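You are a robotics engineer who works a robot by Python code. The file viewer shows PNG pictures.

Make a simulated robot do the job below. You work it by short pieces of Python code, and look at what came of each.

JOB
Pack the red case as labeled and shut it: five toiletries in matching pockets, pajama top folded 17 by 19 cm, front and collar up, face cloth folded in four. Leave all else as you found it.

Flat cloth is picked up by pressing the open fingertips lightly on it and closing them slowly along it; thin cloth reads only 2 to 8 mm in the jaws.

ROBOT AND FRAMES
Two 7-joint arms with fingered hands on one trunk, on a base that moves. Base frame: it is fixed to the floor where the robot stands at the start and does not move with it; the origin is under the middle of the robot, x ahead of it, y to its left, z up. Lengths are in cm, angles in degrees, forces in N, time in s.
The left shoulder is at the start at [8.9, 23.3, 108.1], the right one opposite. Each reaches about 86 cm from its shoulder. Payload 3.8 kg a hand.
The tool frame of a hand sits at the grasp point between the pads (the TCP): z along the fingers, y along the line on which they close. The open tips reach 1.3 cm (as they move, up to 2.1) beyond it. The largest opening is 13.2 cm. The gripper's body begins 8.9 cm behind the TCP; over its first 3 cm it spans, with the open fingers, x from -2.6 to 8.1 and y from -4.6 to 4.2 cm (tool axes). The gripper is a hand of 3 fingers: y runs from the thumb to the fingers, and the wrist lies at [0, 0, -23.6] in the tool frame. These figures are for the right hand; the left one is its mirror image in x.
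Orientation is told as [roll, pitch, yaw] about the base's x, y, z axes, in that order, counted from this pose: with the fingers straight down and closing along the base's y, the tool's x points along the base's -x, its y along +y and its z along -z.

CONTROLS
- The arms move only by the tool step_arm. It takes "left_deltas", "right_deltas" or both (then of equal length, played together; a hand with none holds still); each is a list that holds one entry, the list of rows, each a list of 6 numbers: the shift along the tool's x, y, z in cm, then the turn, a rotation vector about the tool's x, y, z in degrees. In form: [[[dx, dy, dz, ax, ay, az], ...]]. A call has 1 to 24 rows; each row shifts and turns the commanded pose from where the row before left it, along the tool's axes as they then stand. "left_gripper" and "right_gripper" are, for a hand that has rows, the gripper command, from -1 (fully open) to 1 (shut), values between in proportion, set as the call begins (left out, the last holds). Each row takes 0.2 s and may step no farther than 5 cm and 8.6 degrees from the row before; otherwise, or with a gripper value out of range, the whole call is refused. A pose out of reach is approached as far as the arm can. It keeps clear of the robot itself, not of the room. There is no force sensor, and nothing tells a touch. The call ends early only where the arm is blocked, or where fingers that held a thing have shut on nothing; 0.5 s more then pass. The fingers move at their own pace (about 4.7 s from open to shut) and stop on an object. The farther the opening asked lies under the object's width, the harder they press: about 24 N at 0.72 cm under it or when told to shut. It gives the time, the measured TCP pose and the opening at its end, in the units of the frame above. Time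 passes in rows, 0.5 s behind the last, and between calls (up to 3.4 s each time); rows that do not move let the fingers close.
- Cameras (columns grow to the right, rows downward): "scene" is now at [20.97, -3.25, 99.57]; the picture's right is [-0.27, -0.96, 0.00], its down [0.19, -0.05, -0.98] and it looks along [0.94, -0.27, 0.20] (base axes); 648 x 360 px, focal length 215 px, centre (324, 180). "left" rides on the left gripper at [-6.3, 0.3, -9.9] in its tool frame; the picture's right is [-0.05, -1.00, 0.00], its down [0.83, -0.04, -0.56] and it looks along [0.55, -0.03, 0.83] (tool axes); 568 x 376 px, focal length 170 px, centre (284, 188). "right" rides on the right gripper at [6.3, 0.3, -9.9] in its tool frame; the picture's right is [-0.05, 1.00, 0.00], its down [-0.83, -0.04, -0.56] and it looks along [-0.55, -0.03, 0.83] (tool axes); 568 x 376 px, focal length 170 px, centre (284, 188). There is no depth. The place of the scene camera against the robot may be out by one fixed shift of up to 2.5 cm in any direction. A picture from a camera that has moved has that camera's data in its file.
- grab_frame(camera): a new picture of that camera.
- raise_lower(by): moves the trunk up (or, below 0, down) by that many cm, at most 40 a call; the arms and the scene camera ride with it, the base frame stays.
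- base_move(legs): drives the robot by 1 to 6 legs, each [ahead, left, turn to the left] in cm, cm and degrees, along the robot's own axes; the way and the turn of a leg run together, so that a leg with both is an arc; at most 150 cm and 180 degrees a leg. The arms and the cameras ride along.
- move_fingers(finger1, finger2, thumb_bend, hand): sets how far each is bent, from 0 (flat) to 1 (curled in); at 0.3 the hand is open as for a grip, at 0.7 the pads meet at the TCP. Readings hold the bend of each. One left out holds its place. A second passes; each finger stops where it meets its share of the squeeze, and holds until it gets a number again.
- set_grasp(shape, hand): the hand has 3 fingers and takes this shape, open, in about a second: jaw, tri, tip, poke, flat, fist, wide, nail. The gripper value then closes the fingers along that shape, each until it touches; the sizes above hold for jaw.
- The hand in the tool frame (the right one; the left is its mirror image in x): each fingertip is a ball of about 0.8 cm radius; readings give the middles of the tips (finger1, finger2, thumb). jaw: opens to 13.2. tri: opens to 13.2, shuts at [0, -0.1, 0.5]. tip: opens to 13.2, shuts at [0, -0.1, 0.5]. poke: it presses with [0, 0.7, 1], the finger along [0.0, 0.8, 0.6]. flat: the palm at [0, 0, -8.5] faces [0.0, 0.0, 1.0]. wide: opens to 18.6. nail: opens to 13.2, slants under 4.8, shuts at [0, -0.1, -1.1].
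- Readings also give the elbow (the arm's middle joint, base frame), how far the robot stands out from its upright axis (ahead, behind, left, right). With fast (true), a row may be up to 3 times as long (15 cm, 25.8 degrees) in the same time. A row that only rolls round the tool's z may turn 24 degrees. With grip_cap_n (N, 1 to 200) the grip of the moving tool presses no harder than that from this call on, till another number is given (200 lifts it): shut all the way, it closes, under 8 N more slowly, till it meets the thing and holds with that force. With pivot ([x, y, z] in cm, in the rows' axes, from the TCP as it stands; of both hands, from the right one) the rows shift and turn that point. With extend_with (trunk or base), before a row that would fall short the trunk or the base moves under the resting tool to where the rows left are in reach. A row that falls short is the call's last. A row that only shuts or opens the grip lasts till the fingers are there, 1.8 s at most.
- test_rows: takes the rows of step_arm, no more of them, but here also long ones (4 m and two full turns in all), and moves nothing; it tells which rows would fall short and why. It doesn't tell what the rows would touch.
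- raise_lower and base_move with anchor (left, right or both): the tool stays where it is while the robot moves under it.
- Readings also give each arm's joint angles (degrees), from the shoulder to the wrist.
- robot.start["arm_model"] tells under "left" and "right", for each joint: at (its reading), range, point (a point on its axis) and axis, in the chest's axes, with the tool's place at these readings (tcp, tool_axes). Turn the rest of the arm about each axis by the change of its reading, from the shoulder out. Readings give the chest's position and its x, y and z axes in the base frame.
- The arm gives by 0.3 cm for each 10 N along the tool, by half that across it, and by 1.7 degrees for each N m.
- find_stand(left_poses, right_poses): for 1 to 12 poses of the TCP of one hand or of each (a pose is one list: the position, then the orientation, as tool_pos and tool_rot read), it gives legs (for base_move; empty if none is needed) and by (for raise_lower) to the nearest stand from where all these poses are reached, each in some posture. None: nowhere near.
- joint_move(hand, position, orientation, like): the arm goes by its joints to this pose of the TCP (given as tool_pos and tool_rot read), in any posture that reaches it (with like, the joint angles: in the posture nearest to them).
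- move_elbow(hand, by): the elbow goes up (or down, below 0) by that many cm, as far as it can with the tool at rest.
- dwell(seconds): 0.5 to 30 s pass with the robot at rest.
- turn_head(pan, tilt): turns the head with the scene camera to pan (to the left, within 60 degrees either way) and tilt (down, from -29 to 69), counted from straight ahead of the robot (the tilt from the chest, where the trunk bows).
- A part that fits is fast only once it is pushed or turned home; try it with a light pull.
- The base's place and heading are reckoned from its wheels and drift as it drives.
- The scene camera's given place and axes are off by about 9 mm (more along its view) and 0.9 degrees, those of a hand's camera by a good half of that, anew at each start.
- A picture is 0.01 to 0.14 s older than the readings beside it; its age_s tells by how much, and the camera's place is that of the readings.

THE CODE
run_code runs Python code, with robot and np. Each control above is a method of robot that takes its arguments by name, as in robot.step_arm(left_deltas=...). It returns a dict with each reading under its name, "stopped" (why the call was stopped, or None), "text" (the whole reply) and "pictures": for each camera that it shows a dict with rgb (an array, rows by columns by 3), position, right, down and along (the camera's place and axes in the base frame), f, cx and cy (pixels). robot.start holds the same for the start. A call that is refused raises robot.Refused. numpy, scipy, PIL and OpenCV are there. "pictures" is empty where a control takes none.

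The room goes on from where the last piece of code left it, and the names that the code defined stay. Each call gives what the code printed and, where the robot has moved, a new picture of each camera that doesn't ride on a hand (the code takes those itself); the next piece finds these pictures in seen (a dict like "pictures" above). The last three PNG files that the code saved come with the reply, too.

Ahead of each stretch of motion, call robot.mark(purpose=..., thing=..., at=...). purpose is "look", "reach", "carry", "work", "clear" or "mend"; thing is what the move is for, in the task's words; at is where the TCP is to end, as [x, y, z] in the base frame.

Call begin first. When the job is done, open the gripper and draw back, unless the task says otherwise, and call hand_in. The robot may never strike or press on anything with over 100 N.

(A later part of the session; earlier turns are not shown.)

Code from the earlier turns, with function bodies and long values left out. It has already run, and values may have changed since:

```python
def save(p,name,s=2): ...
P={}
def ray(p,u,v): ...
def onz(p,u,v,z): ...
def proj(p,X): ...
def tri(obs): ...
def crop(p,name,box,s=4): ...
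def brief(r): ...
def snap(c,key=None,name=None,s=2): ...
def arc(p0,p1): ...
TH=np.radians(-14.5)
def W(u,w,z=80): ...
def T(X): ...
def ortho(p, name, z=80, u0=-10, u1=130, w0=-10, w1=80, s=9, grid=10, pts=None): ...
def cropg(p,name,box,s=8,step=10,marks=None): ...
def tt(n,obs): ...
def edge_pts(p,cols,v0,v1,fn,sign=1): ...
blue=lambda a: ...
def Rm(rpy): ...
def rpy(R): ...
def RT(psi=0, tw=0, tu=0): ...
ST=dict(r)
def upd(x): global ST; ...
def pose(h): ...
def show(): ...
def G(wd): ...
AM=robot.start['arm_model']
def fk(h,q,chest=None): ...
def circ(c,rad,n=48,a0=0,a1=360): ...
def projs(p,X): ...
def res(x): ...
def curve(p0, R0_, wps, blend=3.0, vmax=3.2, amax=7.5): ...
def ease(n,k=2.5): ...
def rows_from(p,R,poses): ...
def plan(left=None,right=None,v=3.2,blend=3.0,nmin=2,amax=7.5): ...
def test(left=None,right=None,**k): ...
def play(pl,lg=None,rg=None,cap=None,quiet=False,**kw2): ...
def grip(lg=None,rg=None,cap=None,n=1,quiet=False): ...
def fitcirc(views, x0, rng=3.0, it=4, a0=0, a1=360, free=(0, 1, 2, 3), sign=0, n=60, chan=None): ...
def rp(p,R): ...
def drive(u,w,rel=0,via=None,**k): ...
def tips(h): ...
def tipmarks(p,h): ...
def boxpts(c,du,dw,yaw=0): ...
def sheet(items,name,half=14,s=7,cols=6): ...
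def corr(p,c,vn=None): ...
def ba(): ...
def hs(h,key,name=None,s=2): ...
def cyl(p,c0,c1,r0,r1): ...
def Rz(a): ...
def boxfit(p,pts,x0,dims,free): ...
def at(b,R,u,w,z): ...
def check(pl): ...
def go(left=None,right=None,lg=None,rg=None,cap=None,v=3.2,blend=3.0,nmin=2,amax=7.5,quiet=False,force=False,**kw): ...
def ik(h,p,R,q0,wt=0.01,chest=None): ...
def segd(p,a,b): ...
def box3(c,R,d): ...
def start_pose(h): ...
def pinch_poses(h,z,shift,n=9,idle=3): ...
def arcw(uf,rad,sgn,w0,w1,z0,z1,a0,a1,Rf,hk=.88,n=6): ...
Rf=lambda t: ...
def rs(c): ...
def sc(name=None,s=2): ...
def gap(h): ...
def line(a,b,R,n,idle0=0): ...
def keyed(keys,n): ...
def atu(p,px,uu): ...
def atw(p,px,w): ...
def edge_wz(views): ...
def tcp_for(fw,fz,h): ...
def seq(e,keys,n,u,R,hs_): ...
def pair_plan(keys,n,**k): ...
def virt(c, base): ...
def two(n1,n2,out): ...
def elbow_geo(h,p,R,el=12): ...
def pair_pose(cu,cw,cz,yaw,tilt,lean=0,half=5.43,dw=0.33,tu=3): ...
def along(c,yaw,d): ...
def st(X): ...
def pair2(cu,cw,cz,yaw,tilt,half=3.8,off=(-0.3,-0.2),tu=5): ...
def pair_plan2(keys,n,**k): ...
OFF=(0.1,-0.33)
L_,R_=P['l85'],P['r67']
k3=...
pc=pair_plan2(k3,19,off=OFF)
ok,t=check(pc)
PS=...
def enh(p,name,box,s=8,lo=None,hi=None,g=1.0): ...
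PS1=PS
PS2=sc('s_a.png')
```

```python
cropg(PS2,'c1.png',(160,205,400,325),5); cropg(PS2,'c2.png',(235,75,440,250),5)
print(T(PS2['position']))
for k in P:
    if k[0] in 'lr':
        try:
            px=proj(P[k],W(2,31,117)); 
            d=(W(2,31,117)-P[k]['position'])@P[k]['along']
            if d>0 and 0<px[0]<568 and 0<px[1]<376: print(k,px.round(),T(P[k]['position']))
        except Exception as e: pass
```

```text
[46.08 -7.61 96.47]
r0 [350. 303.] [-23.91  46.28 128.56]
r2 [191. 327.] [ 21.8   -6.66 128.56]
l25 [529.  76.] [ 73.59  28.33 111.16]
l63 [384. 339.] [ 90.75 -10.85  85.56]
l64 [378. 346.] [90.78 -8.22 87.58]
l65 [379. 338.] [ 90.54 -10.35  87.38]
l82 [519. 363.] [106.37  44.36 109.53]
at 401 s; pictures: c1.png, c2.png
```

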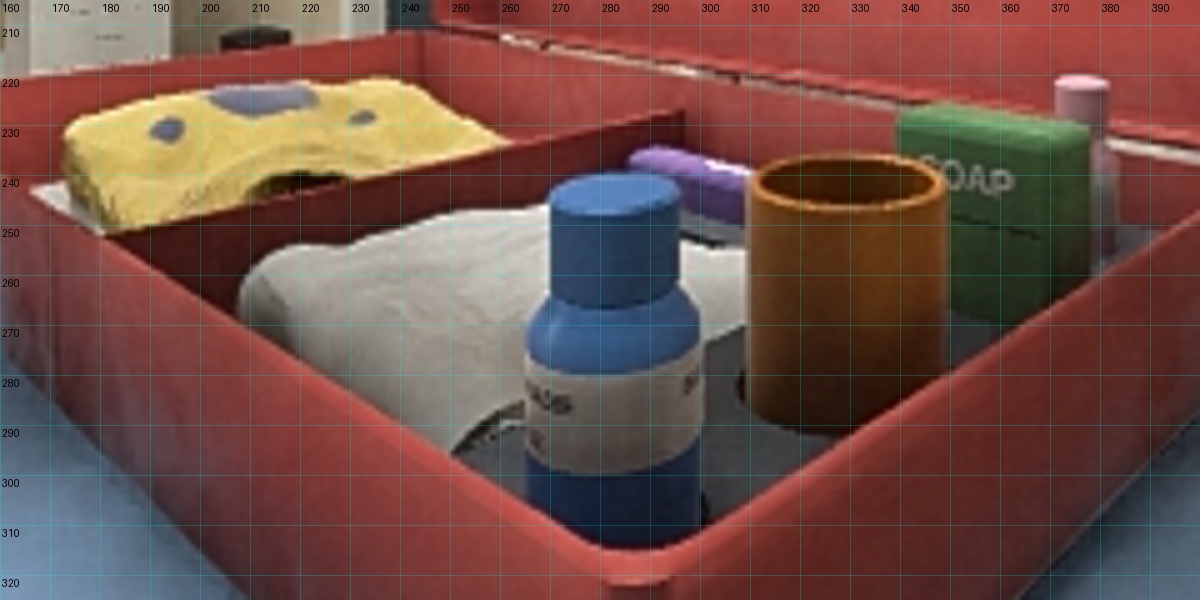

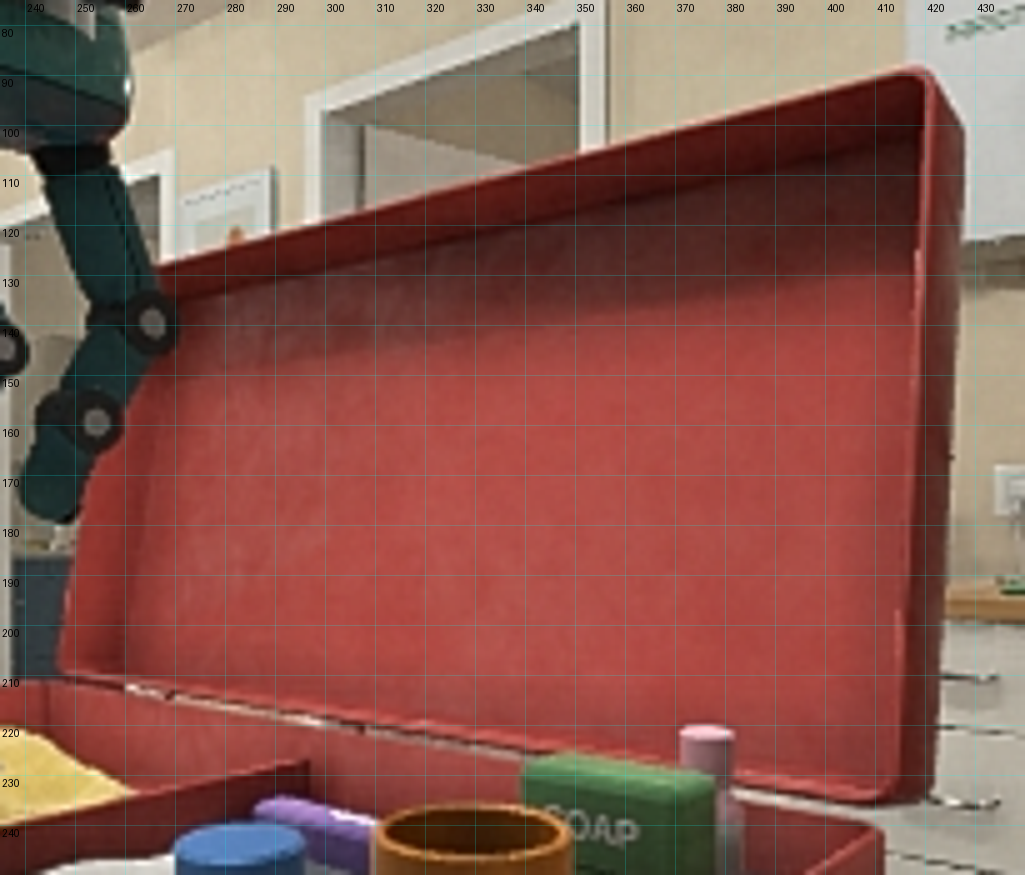

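```python
print('near front',T(onz(PS2,286,322,85.6)),'far front',T(onz(PS2,134,224,85.6)),'near back',T(onz(PS2,411,241,85.6)))
print('tri near front',T(tri([(PS2,286,322),(PS1,372,148)])[0]), 'table corner',T(onz(PS2,444,266,80.55)))
for w in [3.0,4.0]:
    print(w,'lid top rim',atw(PS2,(419,89),w),'top back',atw(PS2,(426,101),w),'bottom rim',atw(PS2,(412,234),w),'bottom back',atw(PS2,(420,233),w))
L_,R_=P['l86'],P['r68']
print('hinge',T(tri([(L_,418,198),(R_,80,88)])[0]),tri([(L_,418,198),(R_,80,88)])[1])
print('hinge line L',T(onz(L_,560,3,85.8)),T(onz(L_,424,190,85.8)),'R',T(onz(R_,40,32,85.8)),T(onz(R_,172,218,85.8)))
print('front wall L',T(onz(L_,244,5,85.6)),T(onz(L_,252,140,85.6)),'R',T(onz(R_,341,5,85.6)),T(onz(R_,327,150,85.6)))
for k,n in [('r0','c1.png'),('r2','c2.png')]:
    px=proj(P[k],W(0,30,116)).astype(int); box=(max(0,px[0]-110),max(0,px[1]-110),min(568,px[0]+110),min(376,px[1]+60)); cropg(P[k],n,tuple(int(v) for v in box),4)
```

```text
near front [35.23  5.66 85.6 ] far front [36.66 63.97 85.6 ] near back [ 4.13  6.92 85.6 ]
tri near front [35.77  5.   86.15] table corner [-1.16  2.41 80.55]
3.0 lid top rim [ 12.4    3.   110.84] top back [  8.88   3.   110.06] bottom rim [15.06  3.   89.44] bottom back [11.57  3.   88.99]
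4.0 lid top rim [  9.22   4.   112.19] top back [  5.37   4.   111.34] bottom rim [12.14  4.   88.77] bottom back [ 8.32  4.   88.29]
hinge [ 7.76 15.72 85.63] [1.0, 1.7]
hinge line L [ 8.33 40.51 85.8 ] [ 7.74 17.67 85.8 ] R [ 8.02 10.76 85.8 ] [ 8.9  38.69 85.8 ]
front wall L [37.98 37.71 85.6 ] [37.7  25.14 85.6 ] R [37.58 10.19 85.6 ] [38.04 23.75 85.6 ]
at 401 s; pictures: c1.png, c2.png
```

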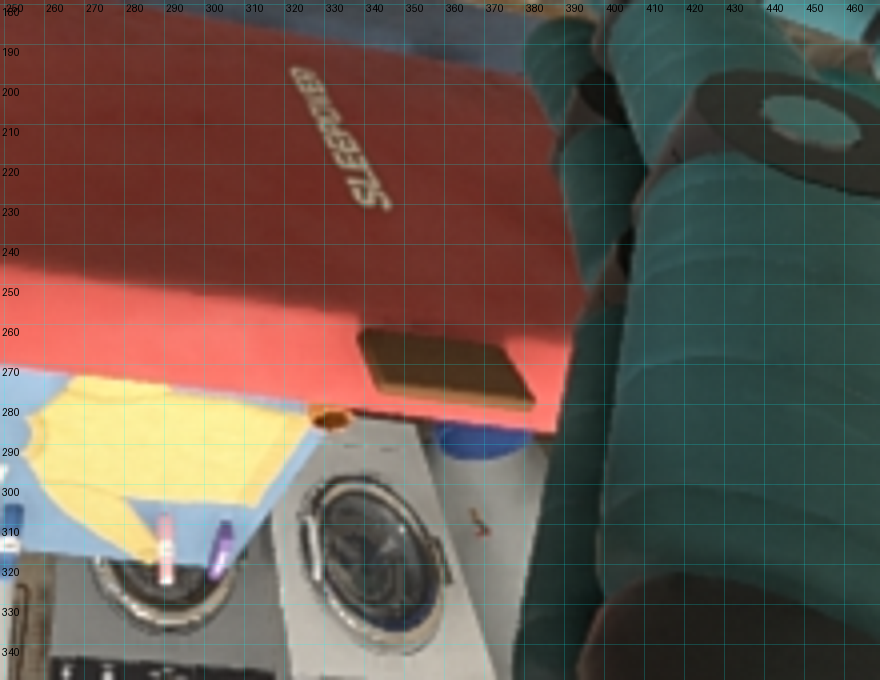

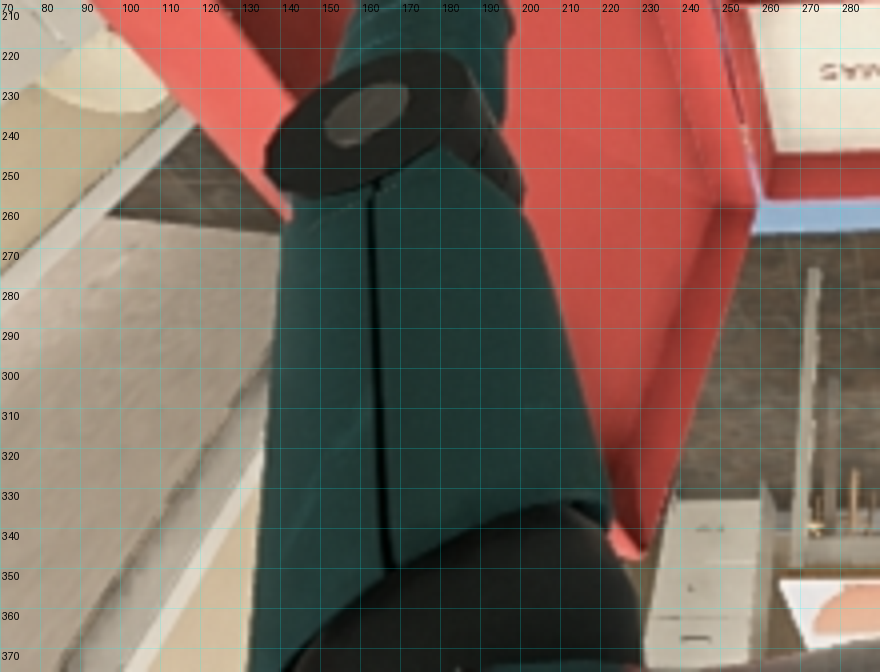

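```python
print(np.array(AM['left']['range']).tolist())
tt('tab',[(P['r0'],361,279),(P['l82'],519.5,355.5)])
tt('tab base',[(P['r0'],356,262),(P['l82'],514,350)])
HG=dict(u=8.35,w=31.3,z=85.7,yaw=1.5)
def Dv(du,dw,dz): return W(du,dw,dz)-W(0,0,0)
def lidaxes(th):
    a=np.radians(HG['yaw']); eu=Dv(np.cos(a),-np.sin(a),0); ew=Dv(np.sin(a),np.cos(a),0); ez=np.array([0,0,1.])
    t=np.radians(th); r=eu*np.cos(t)+ez*np.sin(t); n=-eu*np.sin(t)+ez*np.cos(t)
    return r,ew,n
def lidpt(th,rr,ww,nn):
    r,ew,n=lidaxes(th); return W(HG['u'],HG['w'],HG['z'])+r*rr+ew*ww+n*nn
def lidpose(th,rr,ww,nn,al,hand='left'):
    r,ew,n=lidaxes(th); z=ew*np.cos(np.radians(al))-r*np.sin(np.radians(al)); y=-n if hand=='left' else n
    return lidpt(th,rr,ww,nn),np.array([np.cross(y,z),y,z]).T
def chest_at(B):
    b=ST['robot x, y, heading']; q=W(B[0],B[1]); hd=np.degrees(TH)-90+B[2]; Y=Rz(hd-b[2])
    return np.array([q[0],q[1],0])+Y@(np.array(ST['chest position'])-np.array([b[0],b[1],0])),Y@np.array(ST['chest axes']).T
def evalB(B,al,hand='left',q0=None):
    ch=chest_at(B); q=np.array(q0 if q0 is not None else [135,45,-80,60,-80,80,0.]); lo,hi=np.array(AM[hand]['range']).T; out=[]
    for th in [98,80,60,40,20,0]:
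        p,R=lidpose(th,31.6,-1.5,3,al,hand); q,e=ik(hand,p,R,q,chest=ch); pts=fk(hand,q,ch)[2]
        out.append((e,min((q-lo).min(),(hi-q).min()),q.round(),T(pts[3])))
    return out
for al in [30,45]:
  for B in [(20,-38,-5),(25,-33,-10),(30,-30,-15),(35,-28,-25),(20,-30,0),(15,-35,0)]:
    o=evalB(B,al); print(al,B,'err',[round(x[0],1) for x in o],'margin',[int(x[1]) for x in o],o[0][2],o[-1][2])
print(lidpose(98,31.6,-1.5,3,30)[1][:,0]@lidaxes(98)[0])
```

```text
[[-66.0, 170.0], [-23.0, 147.0], [-147.0, 147.0], [2.0, 144.0], [-164.0, 164.0], [-115.0, 115.0], [-172.0, 172.0]]
tab [ -3.68  31.85 116.21] [2.6, 1.2]
tab base [ -4.29  31.9  114.52] [1.0, 0.5]
30 (20, -38, -5) err [np.float64(0.0), np.float64(0.0), np.float64(0.0), np.float64(0.0), np.float64(0.1), np.float64(0.0)] margin [17, 17, 25, 23, 0, 0] [ 153.    9.  -99.   40. -106.   77.  -24.] [  35.   55.  -10.  107. -164.   11.   37.]
30 (25, -33, -10) err [np.float64(0.0), np.float64(0.0), np.float64(0.0), np.float64(0.0), np.float64(0.1), np.float64(0.0)] margin [14, 14, 21, 12, 0, 0] [ 155.    9.  -99.   45. -105.   84.  -17.] [  23.   43.    0.  123. -164.   22.   26.]
30 (30, -30, -15) err [np.float64(0.0), np.float64(0.0), np.float64(0.0), np.float64(0.0), np.float64(0.2), np.float64(0.0)] margin [14, 12, 18, 5, 0, 0] [ 155.    5. -100.   39. -104.   87.  -16.] [  17.   28.    5.  132. -164.   29.   13.]
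30 (35, -28, -25) err [np.float64(0.0), np.float64(0.0), np.float64(0.0), np.float64(0.3), np.float64(4.1), np.float64(0.0)] margin [16, 12, 15, 0, 0, 0] [ 154.    9. -102.   39. -105.   92.  -13.] [  10.   12.   12.  140. -164.   34.    0.]
30 (20, -30, 0) err [np.float64(0.0), np.float64(0.0), np.float64(0.0), np.float64(0.0), np.float64(0.1), np.float64(0.0)] margin [10, 13, 23, 12, 0, 0] [ 159.    9.  -95.   56. -105.   83.  -13.] [  29.   51.  -10.  120. -164.   16.   33.]
30 (15, -35, 0) err [np.float64(0.0), np.float64(0.0), np.float64(0.0), np.float64(0.0), np.float64(0.1), np.float64(0.0)] margin [14, 17, 26, 23, 0, 0] [ 155.   17.  -96.   59. -108.   79.  -16.] [  35.   60.  -14.  107. -164.    5.   42.]
45 (20, -38, -5) err [np.float64(2.0), np.float64(0.0), np.float64(0.0), np.float64(0.0), np.float64(0.2), np.float64(0.0)] margin [10, 19, 28, 35, 34, 39] [152.  -0. -94.  12. -95.  82. -44.] [  99.   85. -108.   98.  -95.  -42.    5.]
45 (25, -33, -10) err [np.float64(1.1), np.float64(0.0), np.float64(0.0), np.float64(0.0), np.float64(0.2), np.float64(0.0)] margin [11, 16, 24, 20, 0, 0] [154.  -2. -94.  13. -95.  88. -38.] [  25.   66.  -10.  113. -164.   -2.   45.]
45 (30, -30, -15) err [np.float64(1.6), np.float64(0.0), np.float64(0.0), np.float64(0.0), np.float64(0.2), np.float64(0.0)] margin [10, 15, 22, 12, 0, 0] [154.  -3. -95.  12. -96.  91. -35.] [  16.   57.   -2.  124. -164.    8.   37.]
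45 (35, -28, -25) err [np.float64(1.4), np.float64(0.0), np.float64(0.0), np.float64(0.0), np.float64(2.0), np.float64(9.4)] margin [10, 15, 20, 3, 0, 0] [152.   1. -97.  13. -97.  95. -31.] [ 153.  147. -147.  139. -164.    6.   54.]
45 (20, -30, 0) err [np.float64(0.1), np.float64(0.0), np.float64(0.0), np.float64(0.0), np.float64(0.1), np.float64(0.0)] margin [11, 15, 26, 22, 21, 23] [158.  -0. -91.  27. -93.  88. -33.] [  39.   73.  -28.  110. -141.  -10.   27.]
45 (15, -35, 0) err [np.float64(0.1), np.float64(0.0), np.float64(0.0), np.float64(0.0), np.float64(0.1), np.float64(0.0)] margin [15, 19, 29, 33, 34, 39] [155.   7. -92.  31. -94.  85. -37.] [  98.   85. -108.   96. -104.  -43.   13.]
-0.8660254037844474
at 401 s; pictures: none, as the robot has not moved
```

```python
print(lidpose(98,31.6,-1.5,4,30,'right')[1][:,0]@lidaxes(98)[0])
def lid_clear(th,X):
    r,ew,n=lidaxes(th); d=X-W(HG['u'],HG['w'],HG['z']); c=np.array([d@r,d@ew,d@n]); lo=np.array([0,-27.6,0]); hi=np.array([29.8,27.6,5])
    return np.linalg.norm(c-np.clip(c,lo,hi))
def evalR(B,al0,al1,hand='right'):
    ch=chest_at(B); q=np.array([140,45,-90,60,-85,70,-20.]); lo,hi=np.array(AM[hand]['range']).T; out=[]
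    a=np.radians(B[2]); head=W(B[0]+15*np.sin(a),B[1]+15*np.cos(a),98)
    for th in [98,80,60,40,20,10,0]:
        p,R=lidpose(th,31.6,-1.5,4,al1+(al0-al1)*th/98,hand); q,e=ik(hand,p,R,q,chest=ch); pts=fk(hand,q,ch)[2]
        wr=p-R[:,2]*23.6; seg=[pts[3]+(wr-pts[3])*f for f in np.linspace(0,1,9)]
        out.append((e,min((q-lo).min(),(hi-q).min()),q.round(),T(pts[3]),min(lid_clear(th,s) for s in seg),min(np.linalg.norm(s-head) for s in seg)))
    return out
for al in [(25,25),(35,35),(25,45)]:
  for B in [(62.1,-24.9,-36.2),(55,-33,-15),(50,-35,-5),(45,-35,0),(40,-38,0),(50,-30,0)]:
    o=evalR(B,*al); print(al,B,'err',max(round(float(x[0]),1) for x in o),'marg',[int(x[1]) for x in o],'lid',int(min(x[4] for x in o)),'head',int(min(x[5] for x in o)),o[0][2],o[-1][2],o[-1][3])
```

```text
0.8660254037844474
(25, 25) (62.1, -24.9, -36.2) err 0.1 marg [41, 46, 36, 14, 0, 0, 0] lid 7 head 20 [ 122.   55.  -59.   43.  -67.   54. -111.] [ 135.    7. -124.   99. -164.   95.  -37.] [ 32.37  -0.41 113.1 ]
(25, 25) (55, -33, -15) err 0.0 marg [47, 41, 33, 17, 4, 0, 0] lid 7 head 25 [122.  85. -74.  71. -72.  43. -89.] [ 125.   20. -117.   95. -164.  102.  -46.] [ 27.8    1.49 109.65]
(25, 25) (50, -35, -5) err 0.0 marg [37, 32, 30, 21, 12, 9, 6] lid 7 head 27 [132. 100. -88.  85. -80.  40. -75.] [ 125.   22. -119.   95. -158.  106.  -44.] [ 27.76   3.78 110.13]
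(25, 25) (45, -35, 0) err 0.0 marg [32, 28, 26, 22, 12, 9, 7] lid 7 head 26 [137. 107. -91.  96. -91.  43. -61.] [ 127.   19. -121.   92. -150.  108.  -41.] [ 28.1    5.19 110.67]
(25, 25) (40, -38, 0) err 0.0 marg [33, 27, 24, 25, 17, 15, 15] lid 7 head 26 [137.  99. -90.  95. -99.  43. -51.] [ 128.   10. -122.   76. -146.  100.  -45.] [ 27.86   0.87 109.51]
(25, 25) (50, -30, 0) err 0.0 marg [28, 26, 17, 14, 4, 0, 0] lid 8 head 22 [141. 116. -93.  98. -84.  45. -72.] [ 130.   24. -125.  109. -148.  115.  -32.] [ 30.53  10.36 112.77]
(35, 35) (62.1, -24.9, -36.2) err 0.4 marg [15, 37, 34, 26, 11, 6, 1] lid 9 head 20 [ 132.   44.  -65.   17.  -65.   69. -121.] [ 128.    5. -115.   92. -162.  102.  -47.] [ 32.3   -0.02 109.25]
(35, 35) (55, -33, -15) err 0.0 marg [42, 36, 32, 27, 15, 11, 9] lid 9 head 25 [127.  78. -74.  58. -71.  58. -93.] [ 126.   13. -117.   86. -153.  105.  -46.] [ 31.55   1.55 109.13]
(35, 35) (50, -35, -5) err 0.0 marg [37, 30, 27, 23, 12, 8, 7] lid 9 head 27 [133.  94. -83.  74. -75.  55. -81.] [ 127.   15. -120.   85. -146.  108.  -43.] [ 31.61   3.33 109.81]
(35, 35) (45, -35, 0) err 0.0 marg [31, 26, 23, 19, 9, 7, 5] lid 9 head 27 [138. 101. -88.  86. -82.  56. -70.] [ 128.   13. -122.   81. -139.  109.  -42.] [ 31.54   4.31 110.  ]
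(35, 35) (40, -38, 0) err 0.0 marg [32, 25, 22, 22, 15, 14, 13] lid 9 head 25 [138.  94. -87.  86. -87.  55. -62.] [ 127.    3. -124.   62. -136.  101.  -48.] [ 31.26  -0.59 107.8 ]
(35, 35) (50, -30, 0) err 0.0 marg [28, 24, 23, 14, 1, 0, 0] lid 10 head 24 [141. 111. -89.  89. -78.  59. -77.] [ 132.   18. -126.  100. -135.  115.  -29.] [ 34.14   9.65 112.96]
(25, 45) (62.1, -24.9, -36.2) err 0.1 marg [41, 43, 37, 27, 15, 11, 7] lid 8 head 20 [ 122.   55.  -59.   43.  -67.   54. -111.] [ 127.   -1. -112.   82. -155.  107.  -50.] [ 35.23   0.4  107.75]
(25, 45) (55, -33, -15) err 0.0 marg [47, 38, 32, 27, 13, 8, 6] lid 9 head 25 [122.  85. -74.  71. -72.  43. -89.] [ 125.    7. -116.   74. -146.  108.  -48.] [ 34.8    1.26 107.77]
(25, 45) (50, -35, -5) err 0.0 marg [37, 30, 25, 23, 11, 7, 5] lid 10 head 27 [132. 100. -88.  85. -80.  40. -75.] [ 126.    9. -120.   72. -137.  110.  -45.] [ 34.78   2.63 108.49]
(25, 45) (45, -35, 0) err 0.0 marg [32, 26, 22, 18, 8, 5, 3] lid 10 head 26 [137. 107. -91.  96. -91.  43. -61.] [ 126.    7. -122.   68. -132.  111.  -45.] [ 34.25   3.36 108.21]
(25, 45) (40, -38, 0) err 0.0 marg [33, 25, 21, 22, 13, 11, 12] lid 9 head 22 [137.  99. -90.  95. -99.  43. -51.] [ 123.   -5. -124.   42. -132.  103.  -56.] [ 34.32  -2.61 104.2 ]
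(25, 45) (50, -30, 0) err 0.0 marg [28, 24, 22, 14, 0, 0, 0] lid 9 head 25 [141. 116. -93.  98. -84.  45. -72.] [ 132.   13. -127.   90. -123.  115.  -30.] [ 36.95   8.89 112.44]
at 401 s; pictures: none, as the robot has not moved
```

```python
pg,Rg=lidpose(98,31.6,-1.5,4.3,30,'right'); pre=pg-Rg[:,2]*9+np.array([0,0,0.5]); print(T(pg),T(pre))
wr=[(W(31,20,105),RT(50,tw=12)),(W(25,20,115),RT(115,tw=36)),(W(14,20,122),RT(165,tw=55))]
wl=[(W(45,30,100),RT(0)),(W(76,29,100),RT(0))]
pl=plan(left=wl,right=wr); print(len(pl['right']),check(pl))
sw=[lidpose(th,31.6,-1.5,4.3,42+(30-42)*th/98,'right') for th in np.linspace(98,0,12)]
pl2={'right':pl['right'][::3]+[(pre,Rg)]+sw}; print(len(pl2['right'])); print(check(pl2))
print(min(np.linalg.norm(a[0]-b[0]) for a,b in zip(pl['left'],pl['right'])), [round(float(np.linalg.norm(a[0]-b[0])),1) for a,b in zip(pl['left'],pl['right'])][:10])
```

```text
[ -0.34  30.03 116.39] [ -1.17  22.25 121.35]
26 (True, 'every row is in reach')
22
(True, 'every row is in reach')
6.9923629293687 [7.0, 7.6, 8.9, 10.6, 12.5, 14.5, 16.5, 18.6, 20.9, 23.2]
at 401 s; pictures: scene
```

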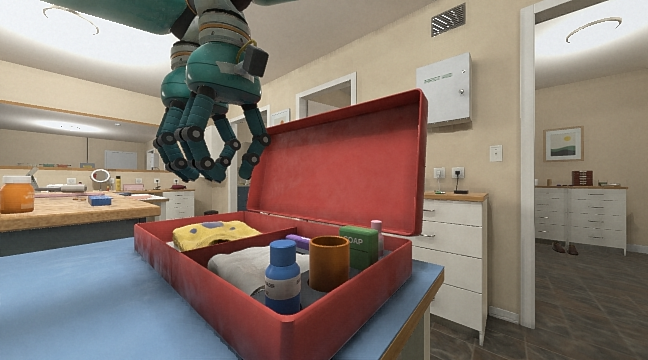

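```python
robot.mark(purpose='reach',thing='lid of the red case',at=pg.tolist())
wr=[(W(31,20,105),RT(50,tw=12)),(W(25,20,115),RT(115,tw=36)),(W(14,20,122),RT(160,tw=53)),(W(8,21,122.5),RT(175,tw=58))]
go(left=wl,right=wr,rg=4.5)
r=hs('right','r69','r_a.png'); PS3=sc('s_a.png')
```

```text
left rows 27 err(uwz) [-0.   -0.17 -0.15]
right rows 27 err(uwz) [ 0.02  0.21 -0.04]
left [76.   28.83 99.85] rot -0.4 0.0 psi 0.4 grip 2.39 tips z [0.53, 0.41, 0.42] q [116.5, 121.3, -70.7, 118.9, -66.0, 99.9, -25.8] elb [101.    13.54 117.  ]
right [  8.02  21.21 122.46] rot -8.1 57.8 psi 170.6 grip 4.43 tips z [0.49, 0.53, 0.39] q [129.1, 71.3, -61.7, 77.2, -80.4, 61.9, -80.4] elb [  8.66 -24.44 119.41]
base [ 62.13 -24.9 ] -36.2 chest [ 59.57 -21.83 106.78] [-36.8, 11.3] t 408.1 stopped None
at 408 s; pictures: scene, r_a.png, s_a.png
```

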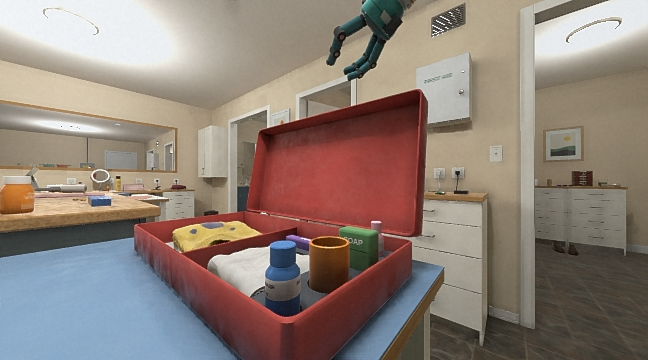

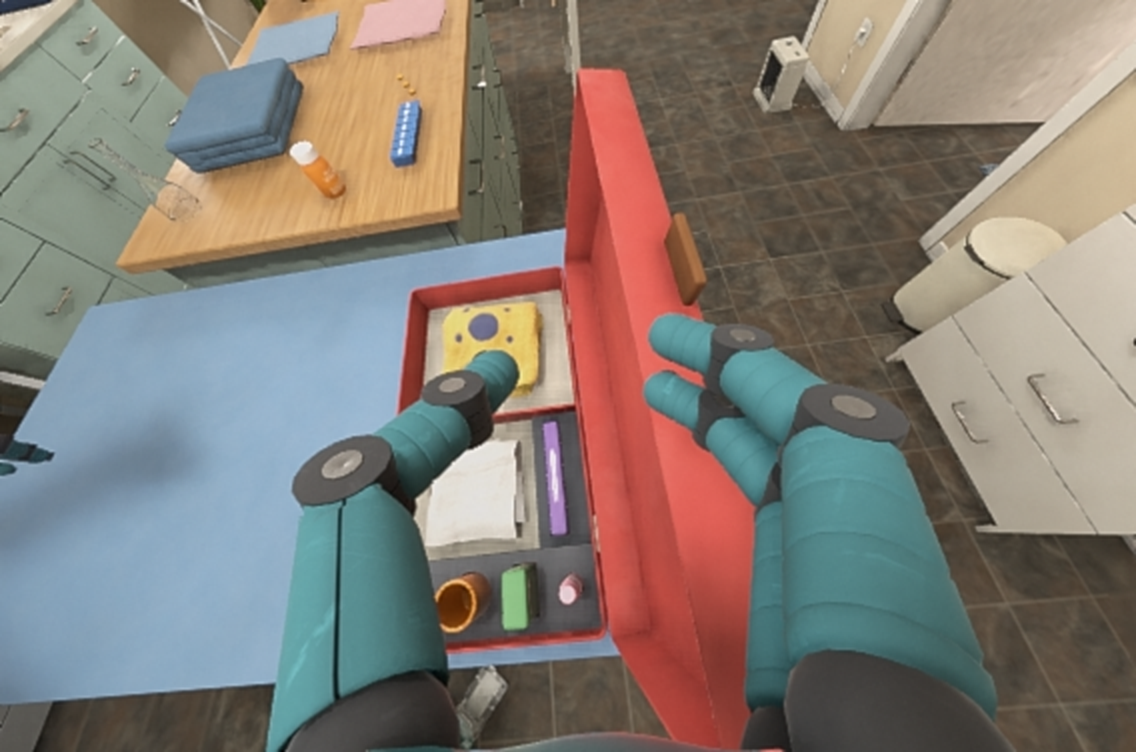

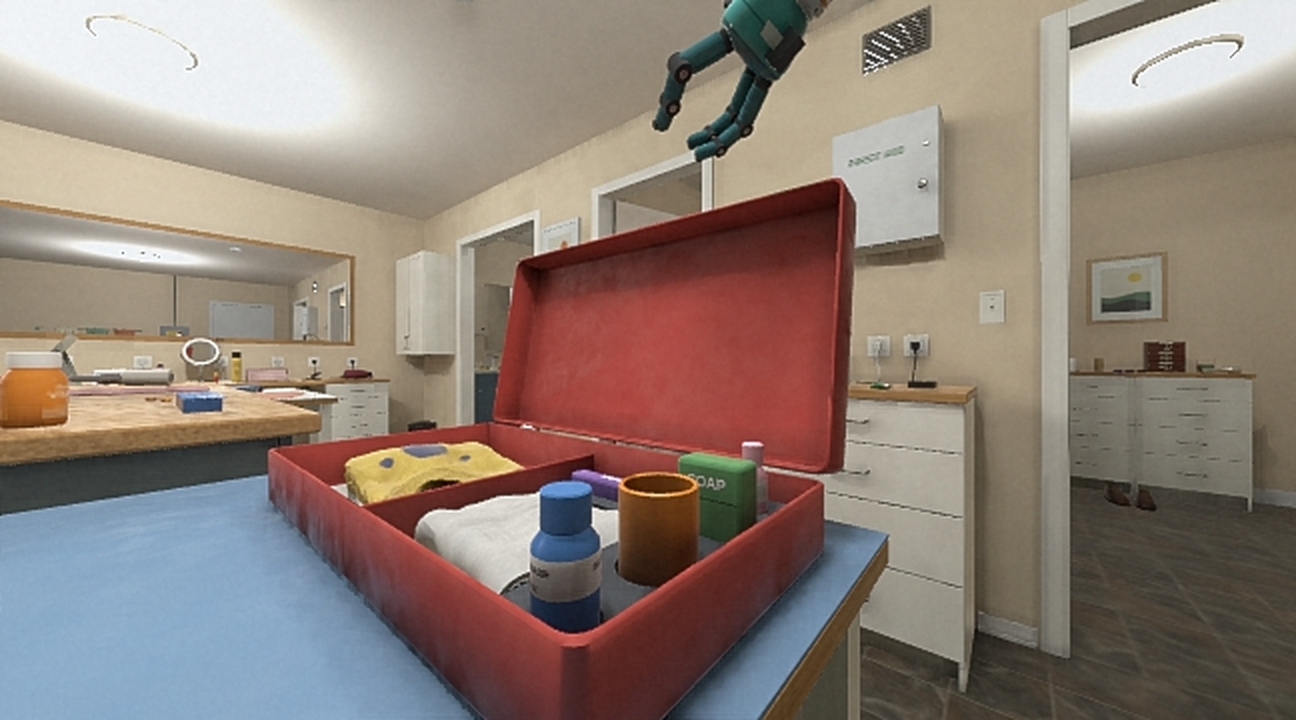

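```python
R1=P['r69']
print('tab',T(onz(R1,351,141,117)),T(onz(R1,341,107,117)),'base',T(onz(R1,344,151,114.6)),'rim',T(onz(R1,290,35,115.1)),T(onz(R1,340,280,115.1)))
go(right=[(pre,Rg)])
r=hs('right','r70','r_a.png')
cropg(R1,'c1.png',(275,20,375,170),6); cropg(P['r70'],'c2.png',(225,20,325,170),6); two('c1.png','c2.png','c3.png')
```

```text
tab [  1.09  28.67 117.  ] [  1.13  34.09 117.  ] base [  1.32  29.09 114.6 ] rim [  6.02  57.19 115.1 ] [  4.68  14.85 115.1 ]
right rows 6 err(uwz) [-0.02 -0.03  0.02]
left [75.99 28.82 99.86] rot -0.4 0.0 psi 0.4 grip 2.39 tips z [0.53, 0.41, 0.42] q [116.5, 121.3, -70.7, 118.9, -66.0, 99.9, -25.8] elb [101.    13.54 117.  ]
right [ -1.19  22.23 121.37] rot -15.6 58.9 psi 168.2 grip 4.43 tips z [0.49, 0.53, 0.39] q [125.7, 63.7, -56.2, 47.5, -69.3, 67.5, -108.2] elb [  9.48 -20.43 117.98]
base [ 62.13 -24.9 ] -36.2 chest [ 59.57 -21.84 106.78] [-36.8, 11.3] t 409.7 stopped None
at 410 s; pictures: scene, r_a.png, c3.png
```

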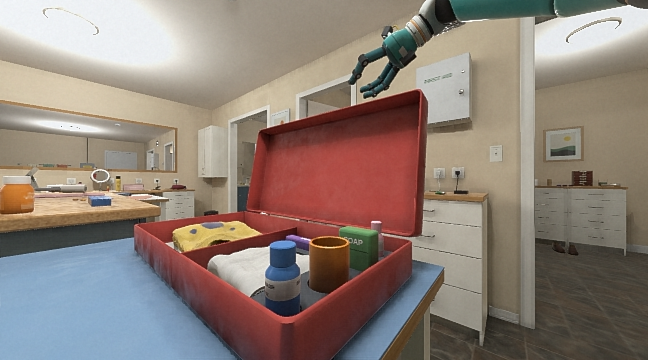

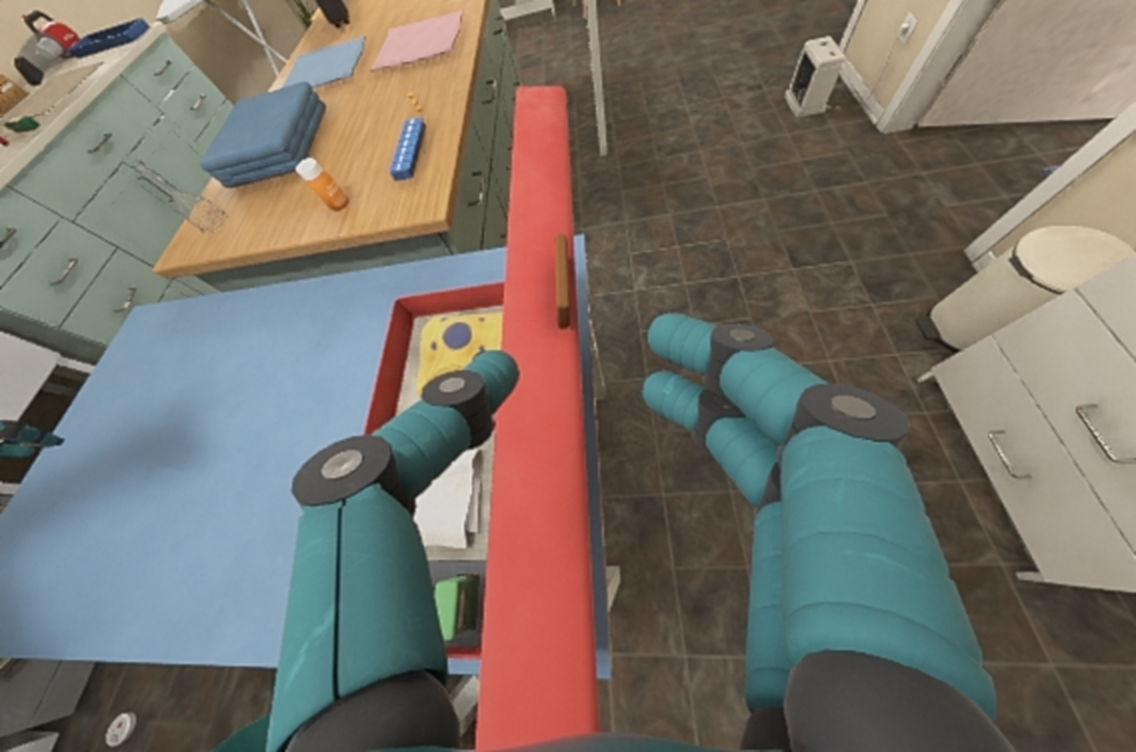

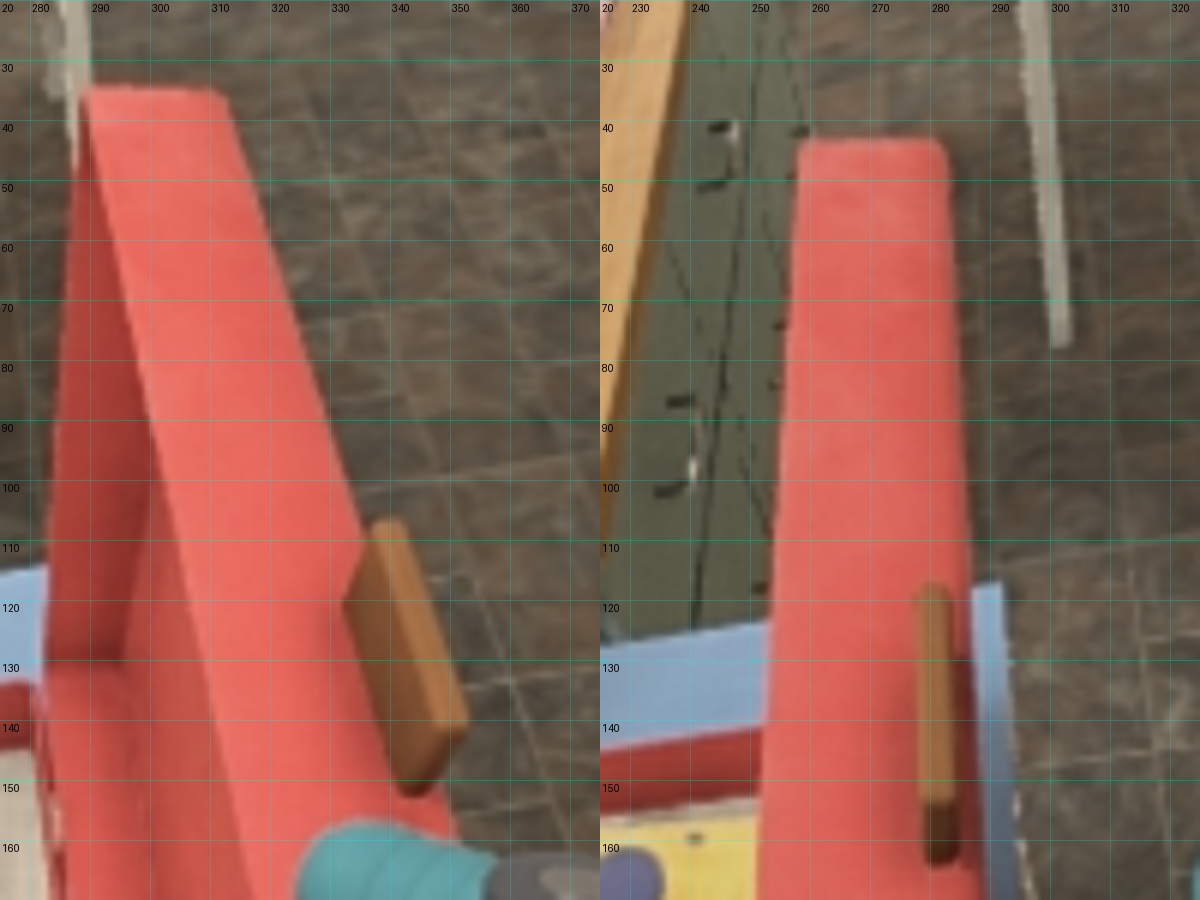

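```python
R2_=P['r70']
A=tt('tab top near',[(R1,350.5,141),(R2_,281.3,153.5)])
B_=tt('tab top far',[(R1,339,107),(R2_,280,117.5)])
Cb=tt('tab base near',[(R1,344,152),(R2_,281.8,163.5)])
D=tt('rim far',[(R1,289.5,34.5),(R2_,258.3,43.5)])
E_=tt('panel far',[(R1,311.5,35.5),(R2_,282,44)])
F=tt('case far front',[(R1,205,145),(R2_,198,150)])
print('hinge from R1',T(onz(R1,285,160,85.7)),T(onz(R1,297,262,85.7)),T(onz(R1,303,315,85.7)),'far back corner',T(onz(R1,281,134,85.6)))
print('front wall from R1',T(onz(R1,205,145,85.6)),T(onz(R1,199,205,85.6)))
def lidco(X,th):
    r,ew,n=lidaxes(th); d=X-W(HG['u'],HG['w'],HG['z']); return np.round([d@r,d@ew,d@n],2)
for th in [96,97,98]: print(th,[lidco(X,th) for X in [A,B_,Cb,D,E_]])
```

```text
tab top near [  0.76  29.41 116.02] [0.1, 0.1]
tab top far [  1.03  35.15 116.12] [0.2, 0.2]
tab base near [  1.13  29.41 113.93] [0.1, 0.1]
rim far [  6.1   57.23 115.28] [0.6, 0.6]
panel far [  1.65  58.47 113.84] [0.3, 0.3]
case far front [39.52 57.68 87.33] [0.4, 0.4]
hinge from R1 [11.15 48.29 85.7 ] [10.07 17.05 85.7 ] [ 9.74  5.91 85.7 ] far back corner [11.89 59.66 85.6 ]
front wall from R1 [40.79 59.41 85.6 ] [39.48 35.51 85.6 ]
96 [array([30.94, -2.09,  4.32]), array([31.03,  3.65,  4.2 ]), array([28.82, -2.08,  4.18]), array([29.72, 25.86, -0.18]), array([28.76, 26.98,  4.43])]
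97 [array([31.01, -2.09,  3.78]), array([31.1 ,  3.65,  3.66]), array([28.89, -2.08,  3.67]), array([29.71, 25.86, -0.7 ]), array([28.83, 26.98,  3.93])]
98 [array([31.07, -2.09,  3.24]), array([31.16,  3.65,  3.11]), array([28.95, -2.08,  3.17]), array([29.7 , 25.86, -1.22]), array([28.9 , 26.98,  3.42])]
at 410 s; pictures: none, as the robot has not moved
```

```python
def sw_pose(th):
    f=np.clip(th/97,0,1)
    return lidpose(th,30.65+(30.15-30.65)*f,-0.6-0.5*(1-f),3.75,42+(30-42)*f,'right')
pg,Rg=sw_pose(97); print(T(pg),T(sw_pose(0)[0]))
print(check({'right':[(pg-Rg[:,2]*3,Rg),(pg,Rg)]+[sw_pose(t) for t in np.linspace(92,-1,20)]}))
robot.mark(purpose='reach',thing='lid of the red case',at=pg.tolist())
go(right=[(pg-Rg[:,2]*4,Rg),(pg,Rg)],rg=2.6,v=2.0,blend=1.5)
r=hs('right','r71','r_b.png')
grip(rg=0,cap=18,n=5)
print(gap('right'),ST['right_fingertips'])
r=hs('right','r72','r_a.png')
```

```text
[  0.94  30.89 115.17] [38.96 29.4  89.45]
(True, 'every row is in reach')
right rows 8 err(uwz) [ 0.05 -0.08  0.02]
left [75.99 28.82 99.86] rot -0.4 0.0 psi 0.4 grip 2.39 tips z [0.53, 0.41, 0.42] q [116.5, 121.3, -70.7, 118.9, -66.0, 99.9, -25.8] elb [101.    13.54 117.  ]
right [  0.99  30.81 115.19] rot -13.8 59.4 psi 169.6 grip 2.54 tips z [0.47, 0.47, 0.34] q [123.2, 50.9, -57.6, 37.5, -71.9, 59.2, -112.0] elb [ 12.2  -14.03 115.72]
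base [ 62.13 -24.9 ] -36.2 chest [ 59.57 -21.84 106.78] [-36.8, 11.3] t 411.8 stopped None
left [76.   28.83 99.86] rot -0.4 0.0 psi 0.4 grip 2.39 tips z [0.53, 0.41, 0.42] q [116.5, 121.3, -70.7, 118.9, -66.0, 99.9, -25.8] elb [101.    13.54 117.  ]
right [  0.95  30.9  115.17] rot -13.7 59.3 psi 169.6 grip 0.65 tips z [0.46, 0.47, 0.31] q [123.3, 50.7, -57.6, 37.1, -72.0, 59.3, -112.2] elb [ 12.31 -13.91 115.7 ]
base [ 62.13 -24.9 ] -36.2 chest [ 59.57 -21.84 106.78] [-36.8, 11.3] t 413.9 stopped None
[2.05 2.4 ] [[1.27, 1.19, 0.46], [-1.17, 1.54, 0.47], [-0.03, -0.86, 0.31]]
at 414 s; pictures: scene, r_b.png, r_a.png
```

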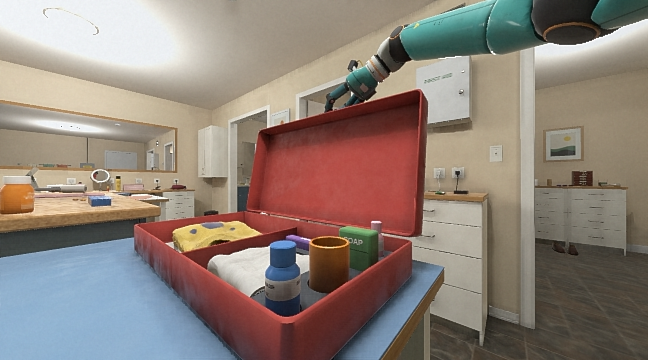

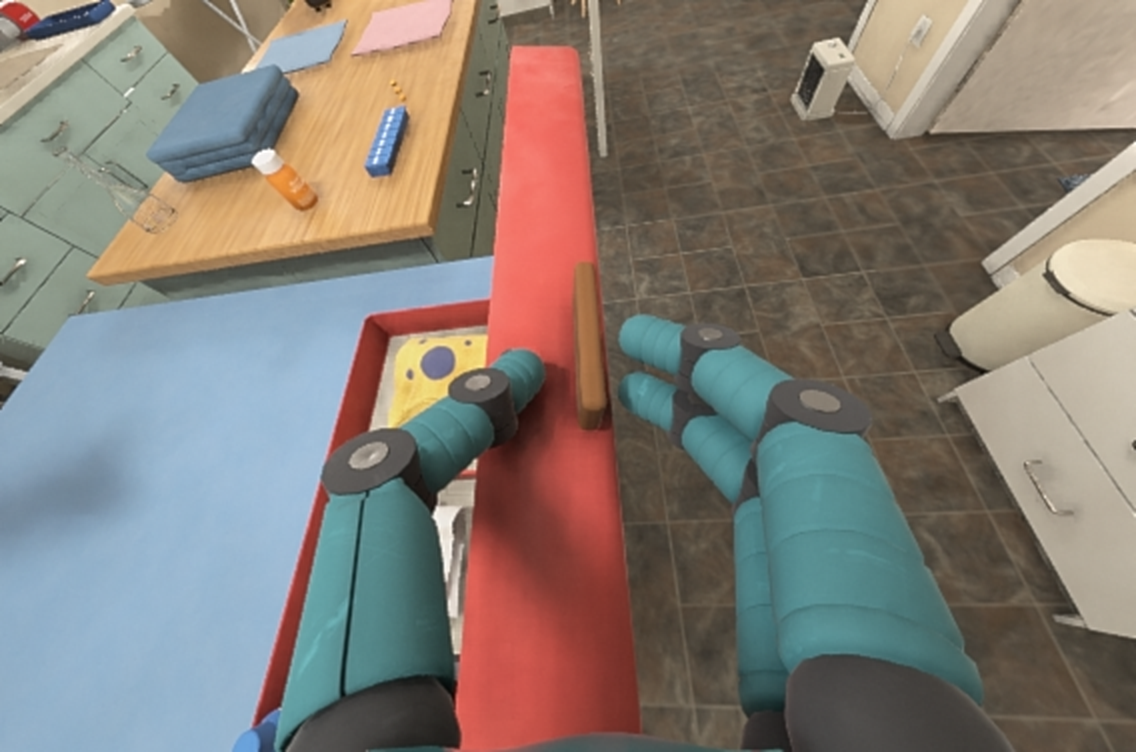

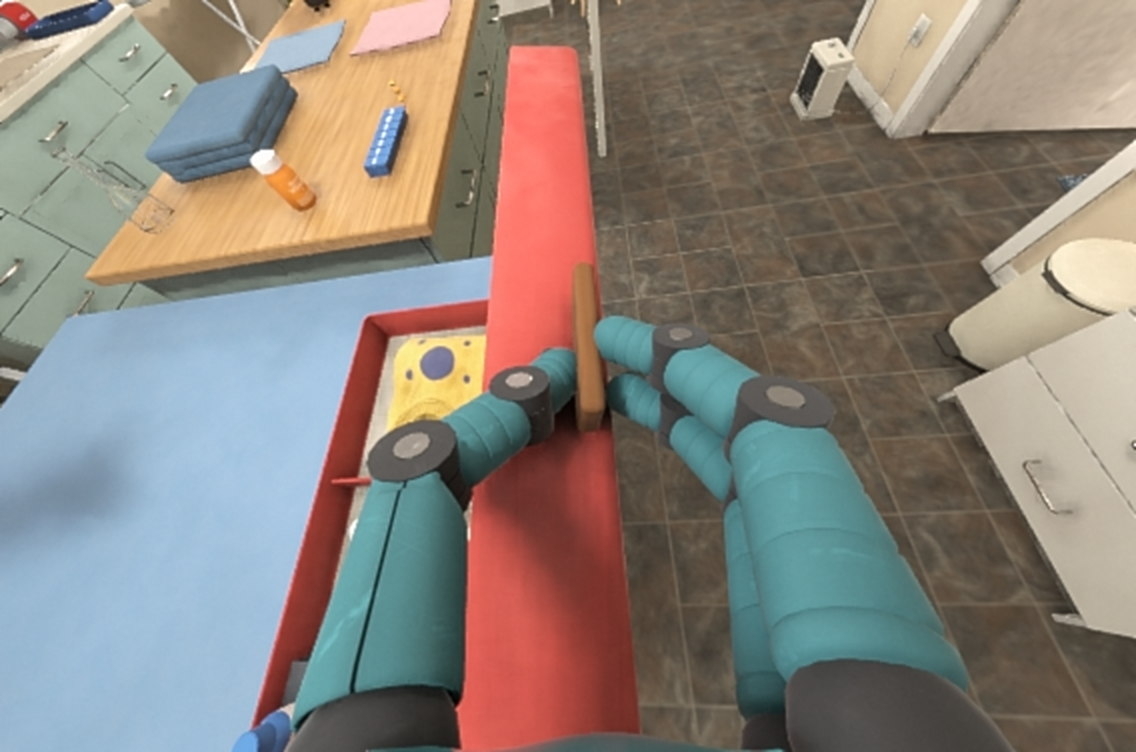

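```python
robot.mark(purpose='work',thing='lid of the red case',at=sw_pose(0)[0].tolist())
ths=97+(25-97)*ease(22)[0]
pl={'right':[sw_pose(t) for t in ths]}
play(pl,cap=18)
print(gap('right'),ST['right_fingertips'])
r=hs('right','r73','r_a.png'); PS3=sc('s_a.png')
```

```text
right rows 22 err(uwz) [0.34 0.04 0.12]
left [76.04 28.84 99.85] rot -0.4 0.0 psi 0.4 grip 2.39 tips z [0.53, 0.41, 0.42] q [119.6, 121.1, -73.3, 118.9, -66.4, 100.6, -25.5] elb [101.07  13.72 116.69]
right [ 34.73  29.69 102.12] rot 73.9 19.3 psi -129.3 grip 0.68 tips z [0.52, 0.53, 0.31] q [138.8, 26.5, -97.9, 102.1, -145.1, 89.1, -45.8] elb [ 24.26  -4.83 119.31]
base [ 62.13 -24.9 ] -36.2 chest [ 59.62 -21.82 106.76] [-36.8, 11.3] t 418.9 stopped None
[2.   2.57] [[1.22, 1.14, 0.52], [-1.21, 1.71, 0.53], [-0.03, -0.86, 0.31]]
at 419 s; pictures: scene, r_a.png, s_a.png
```

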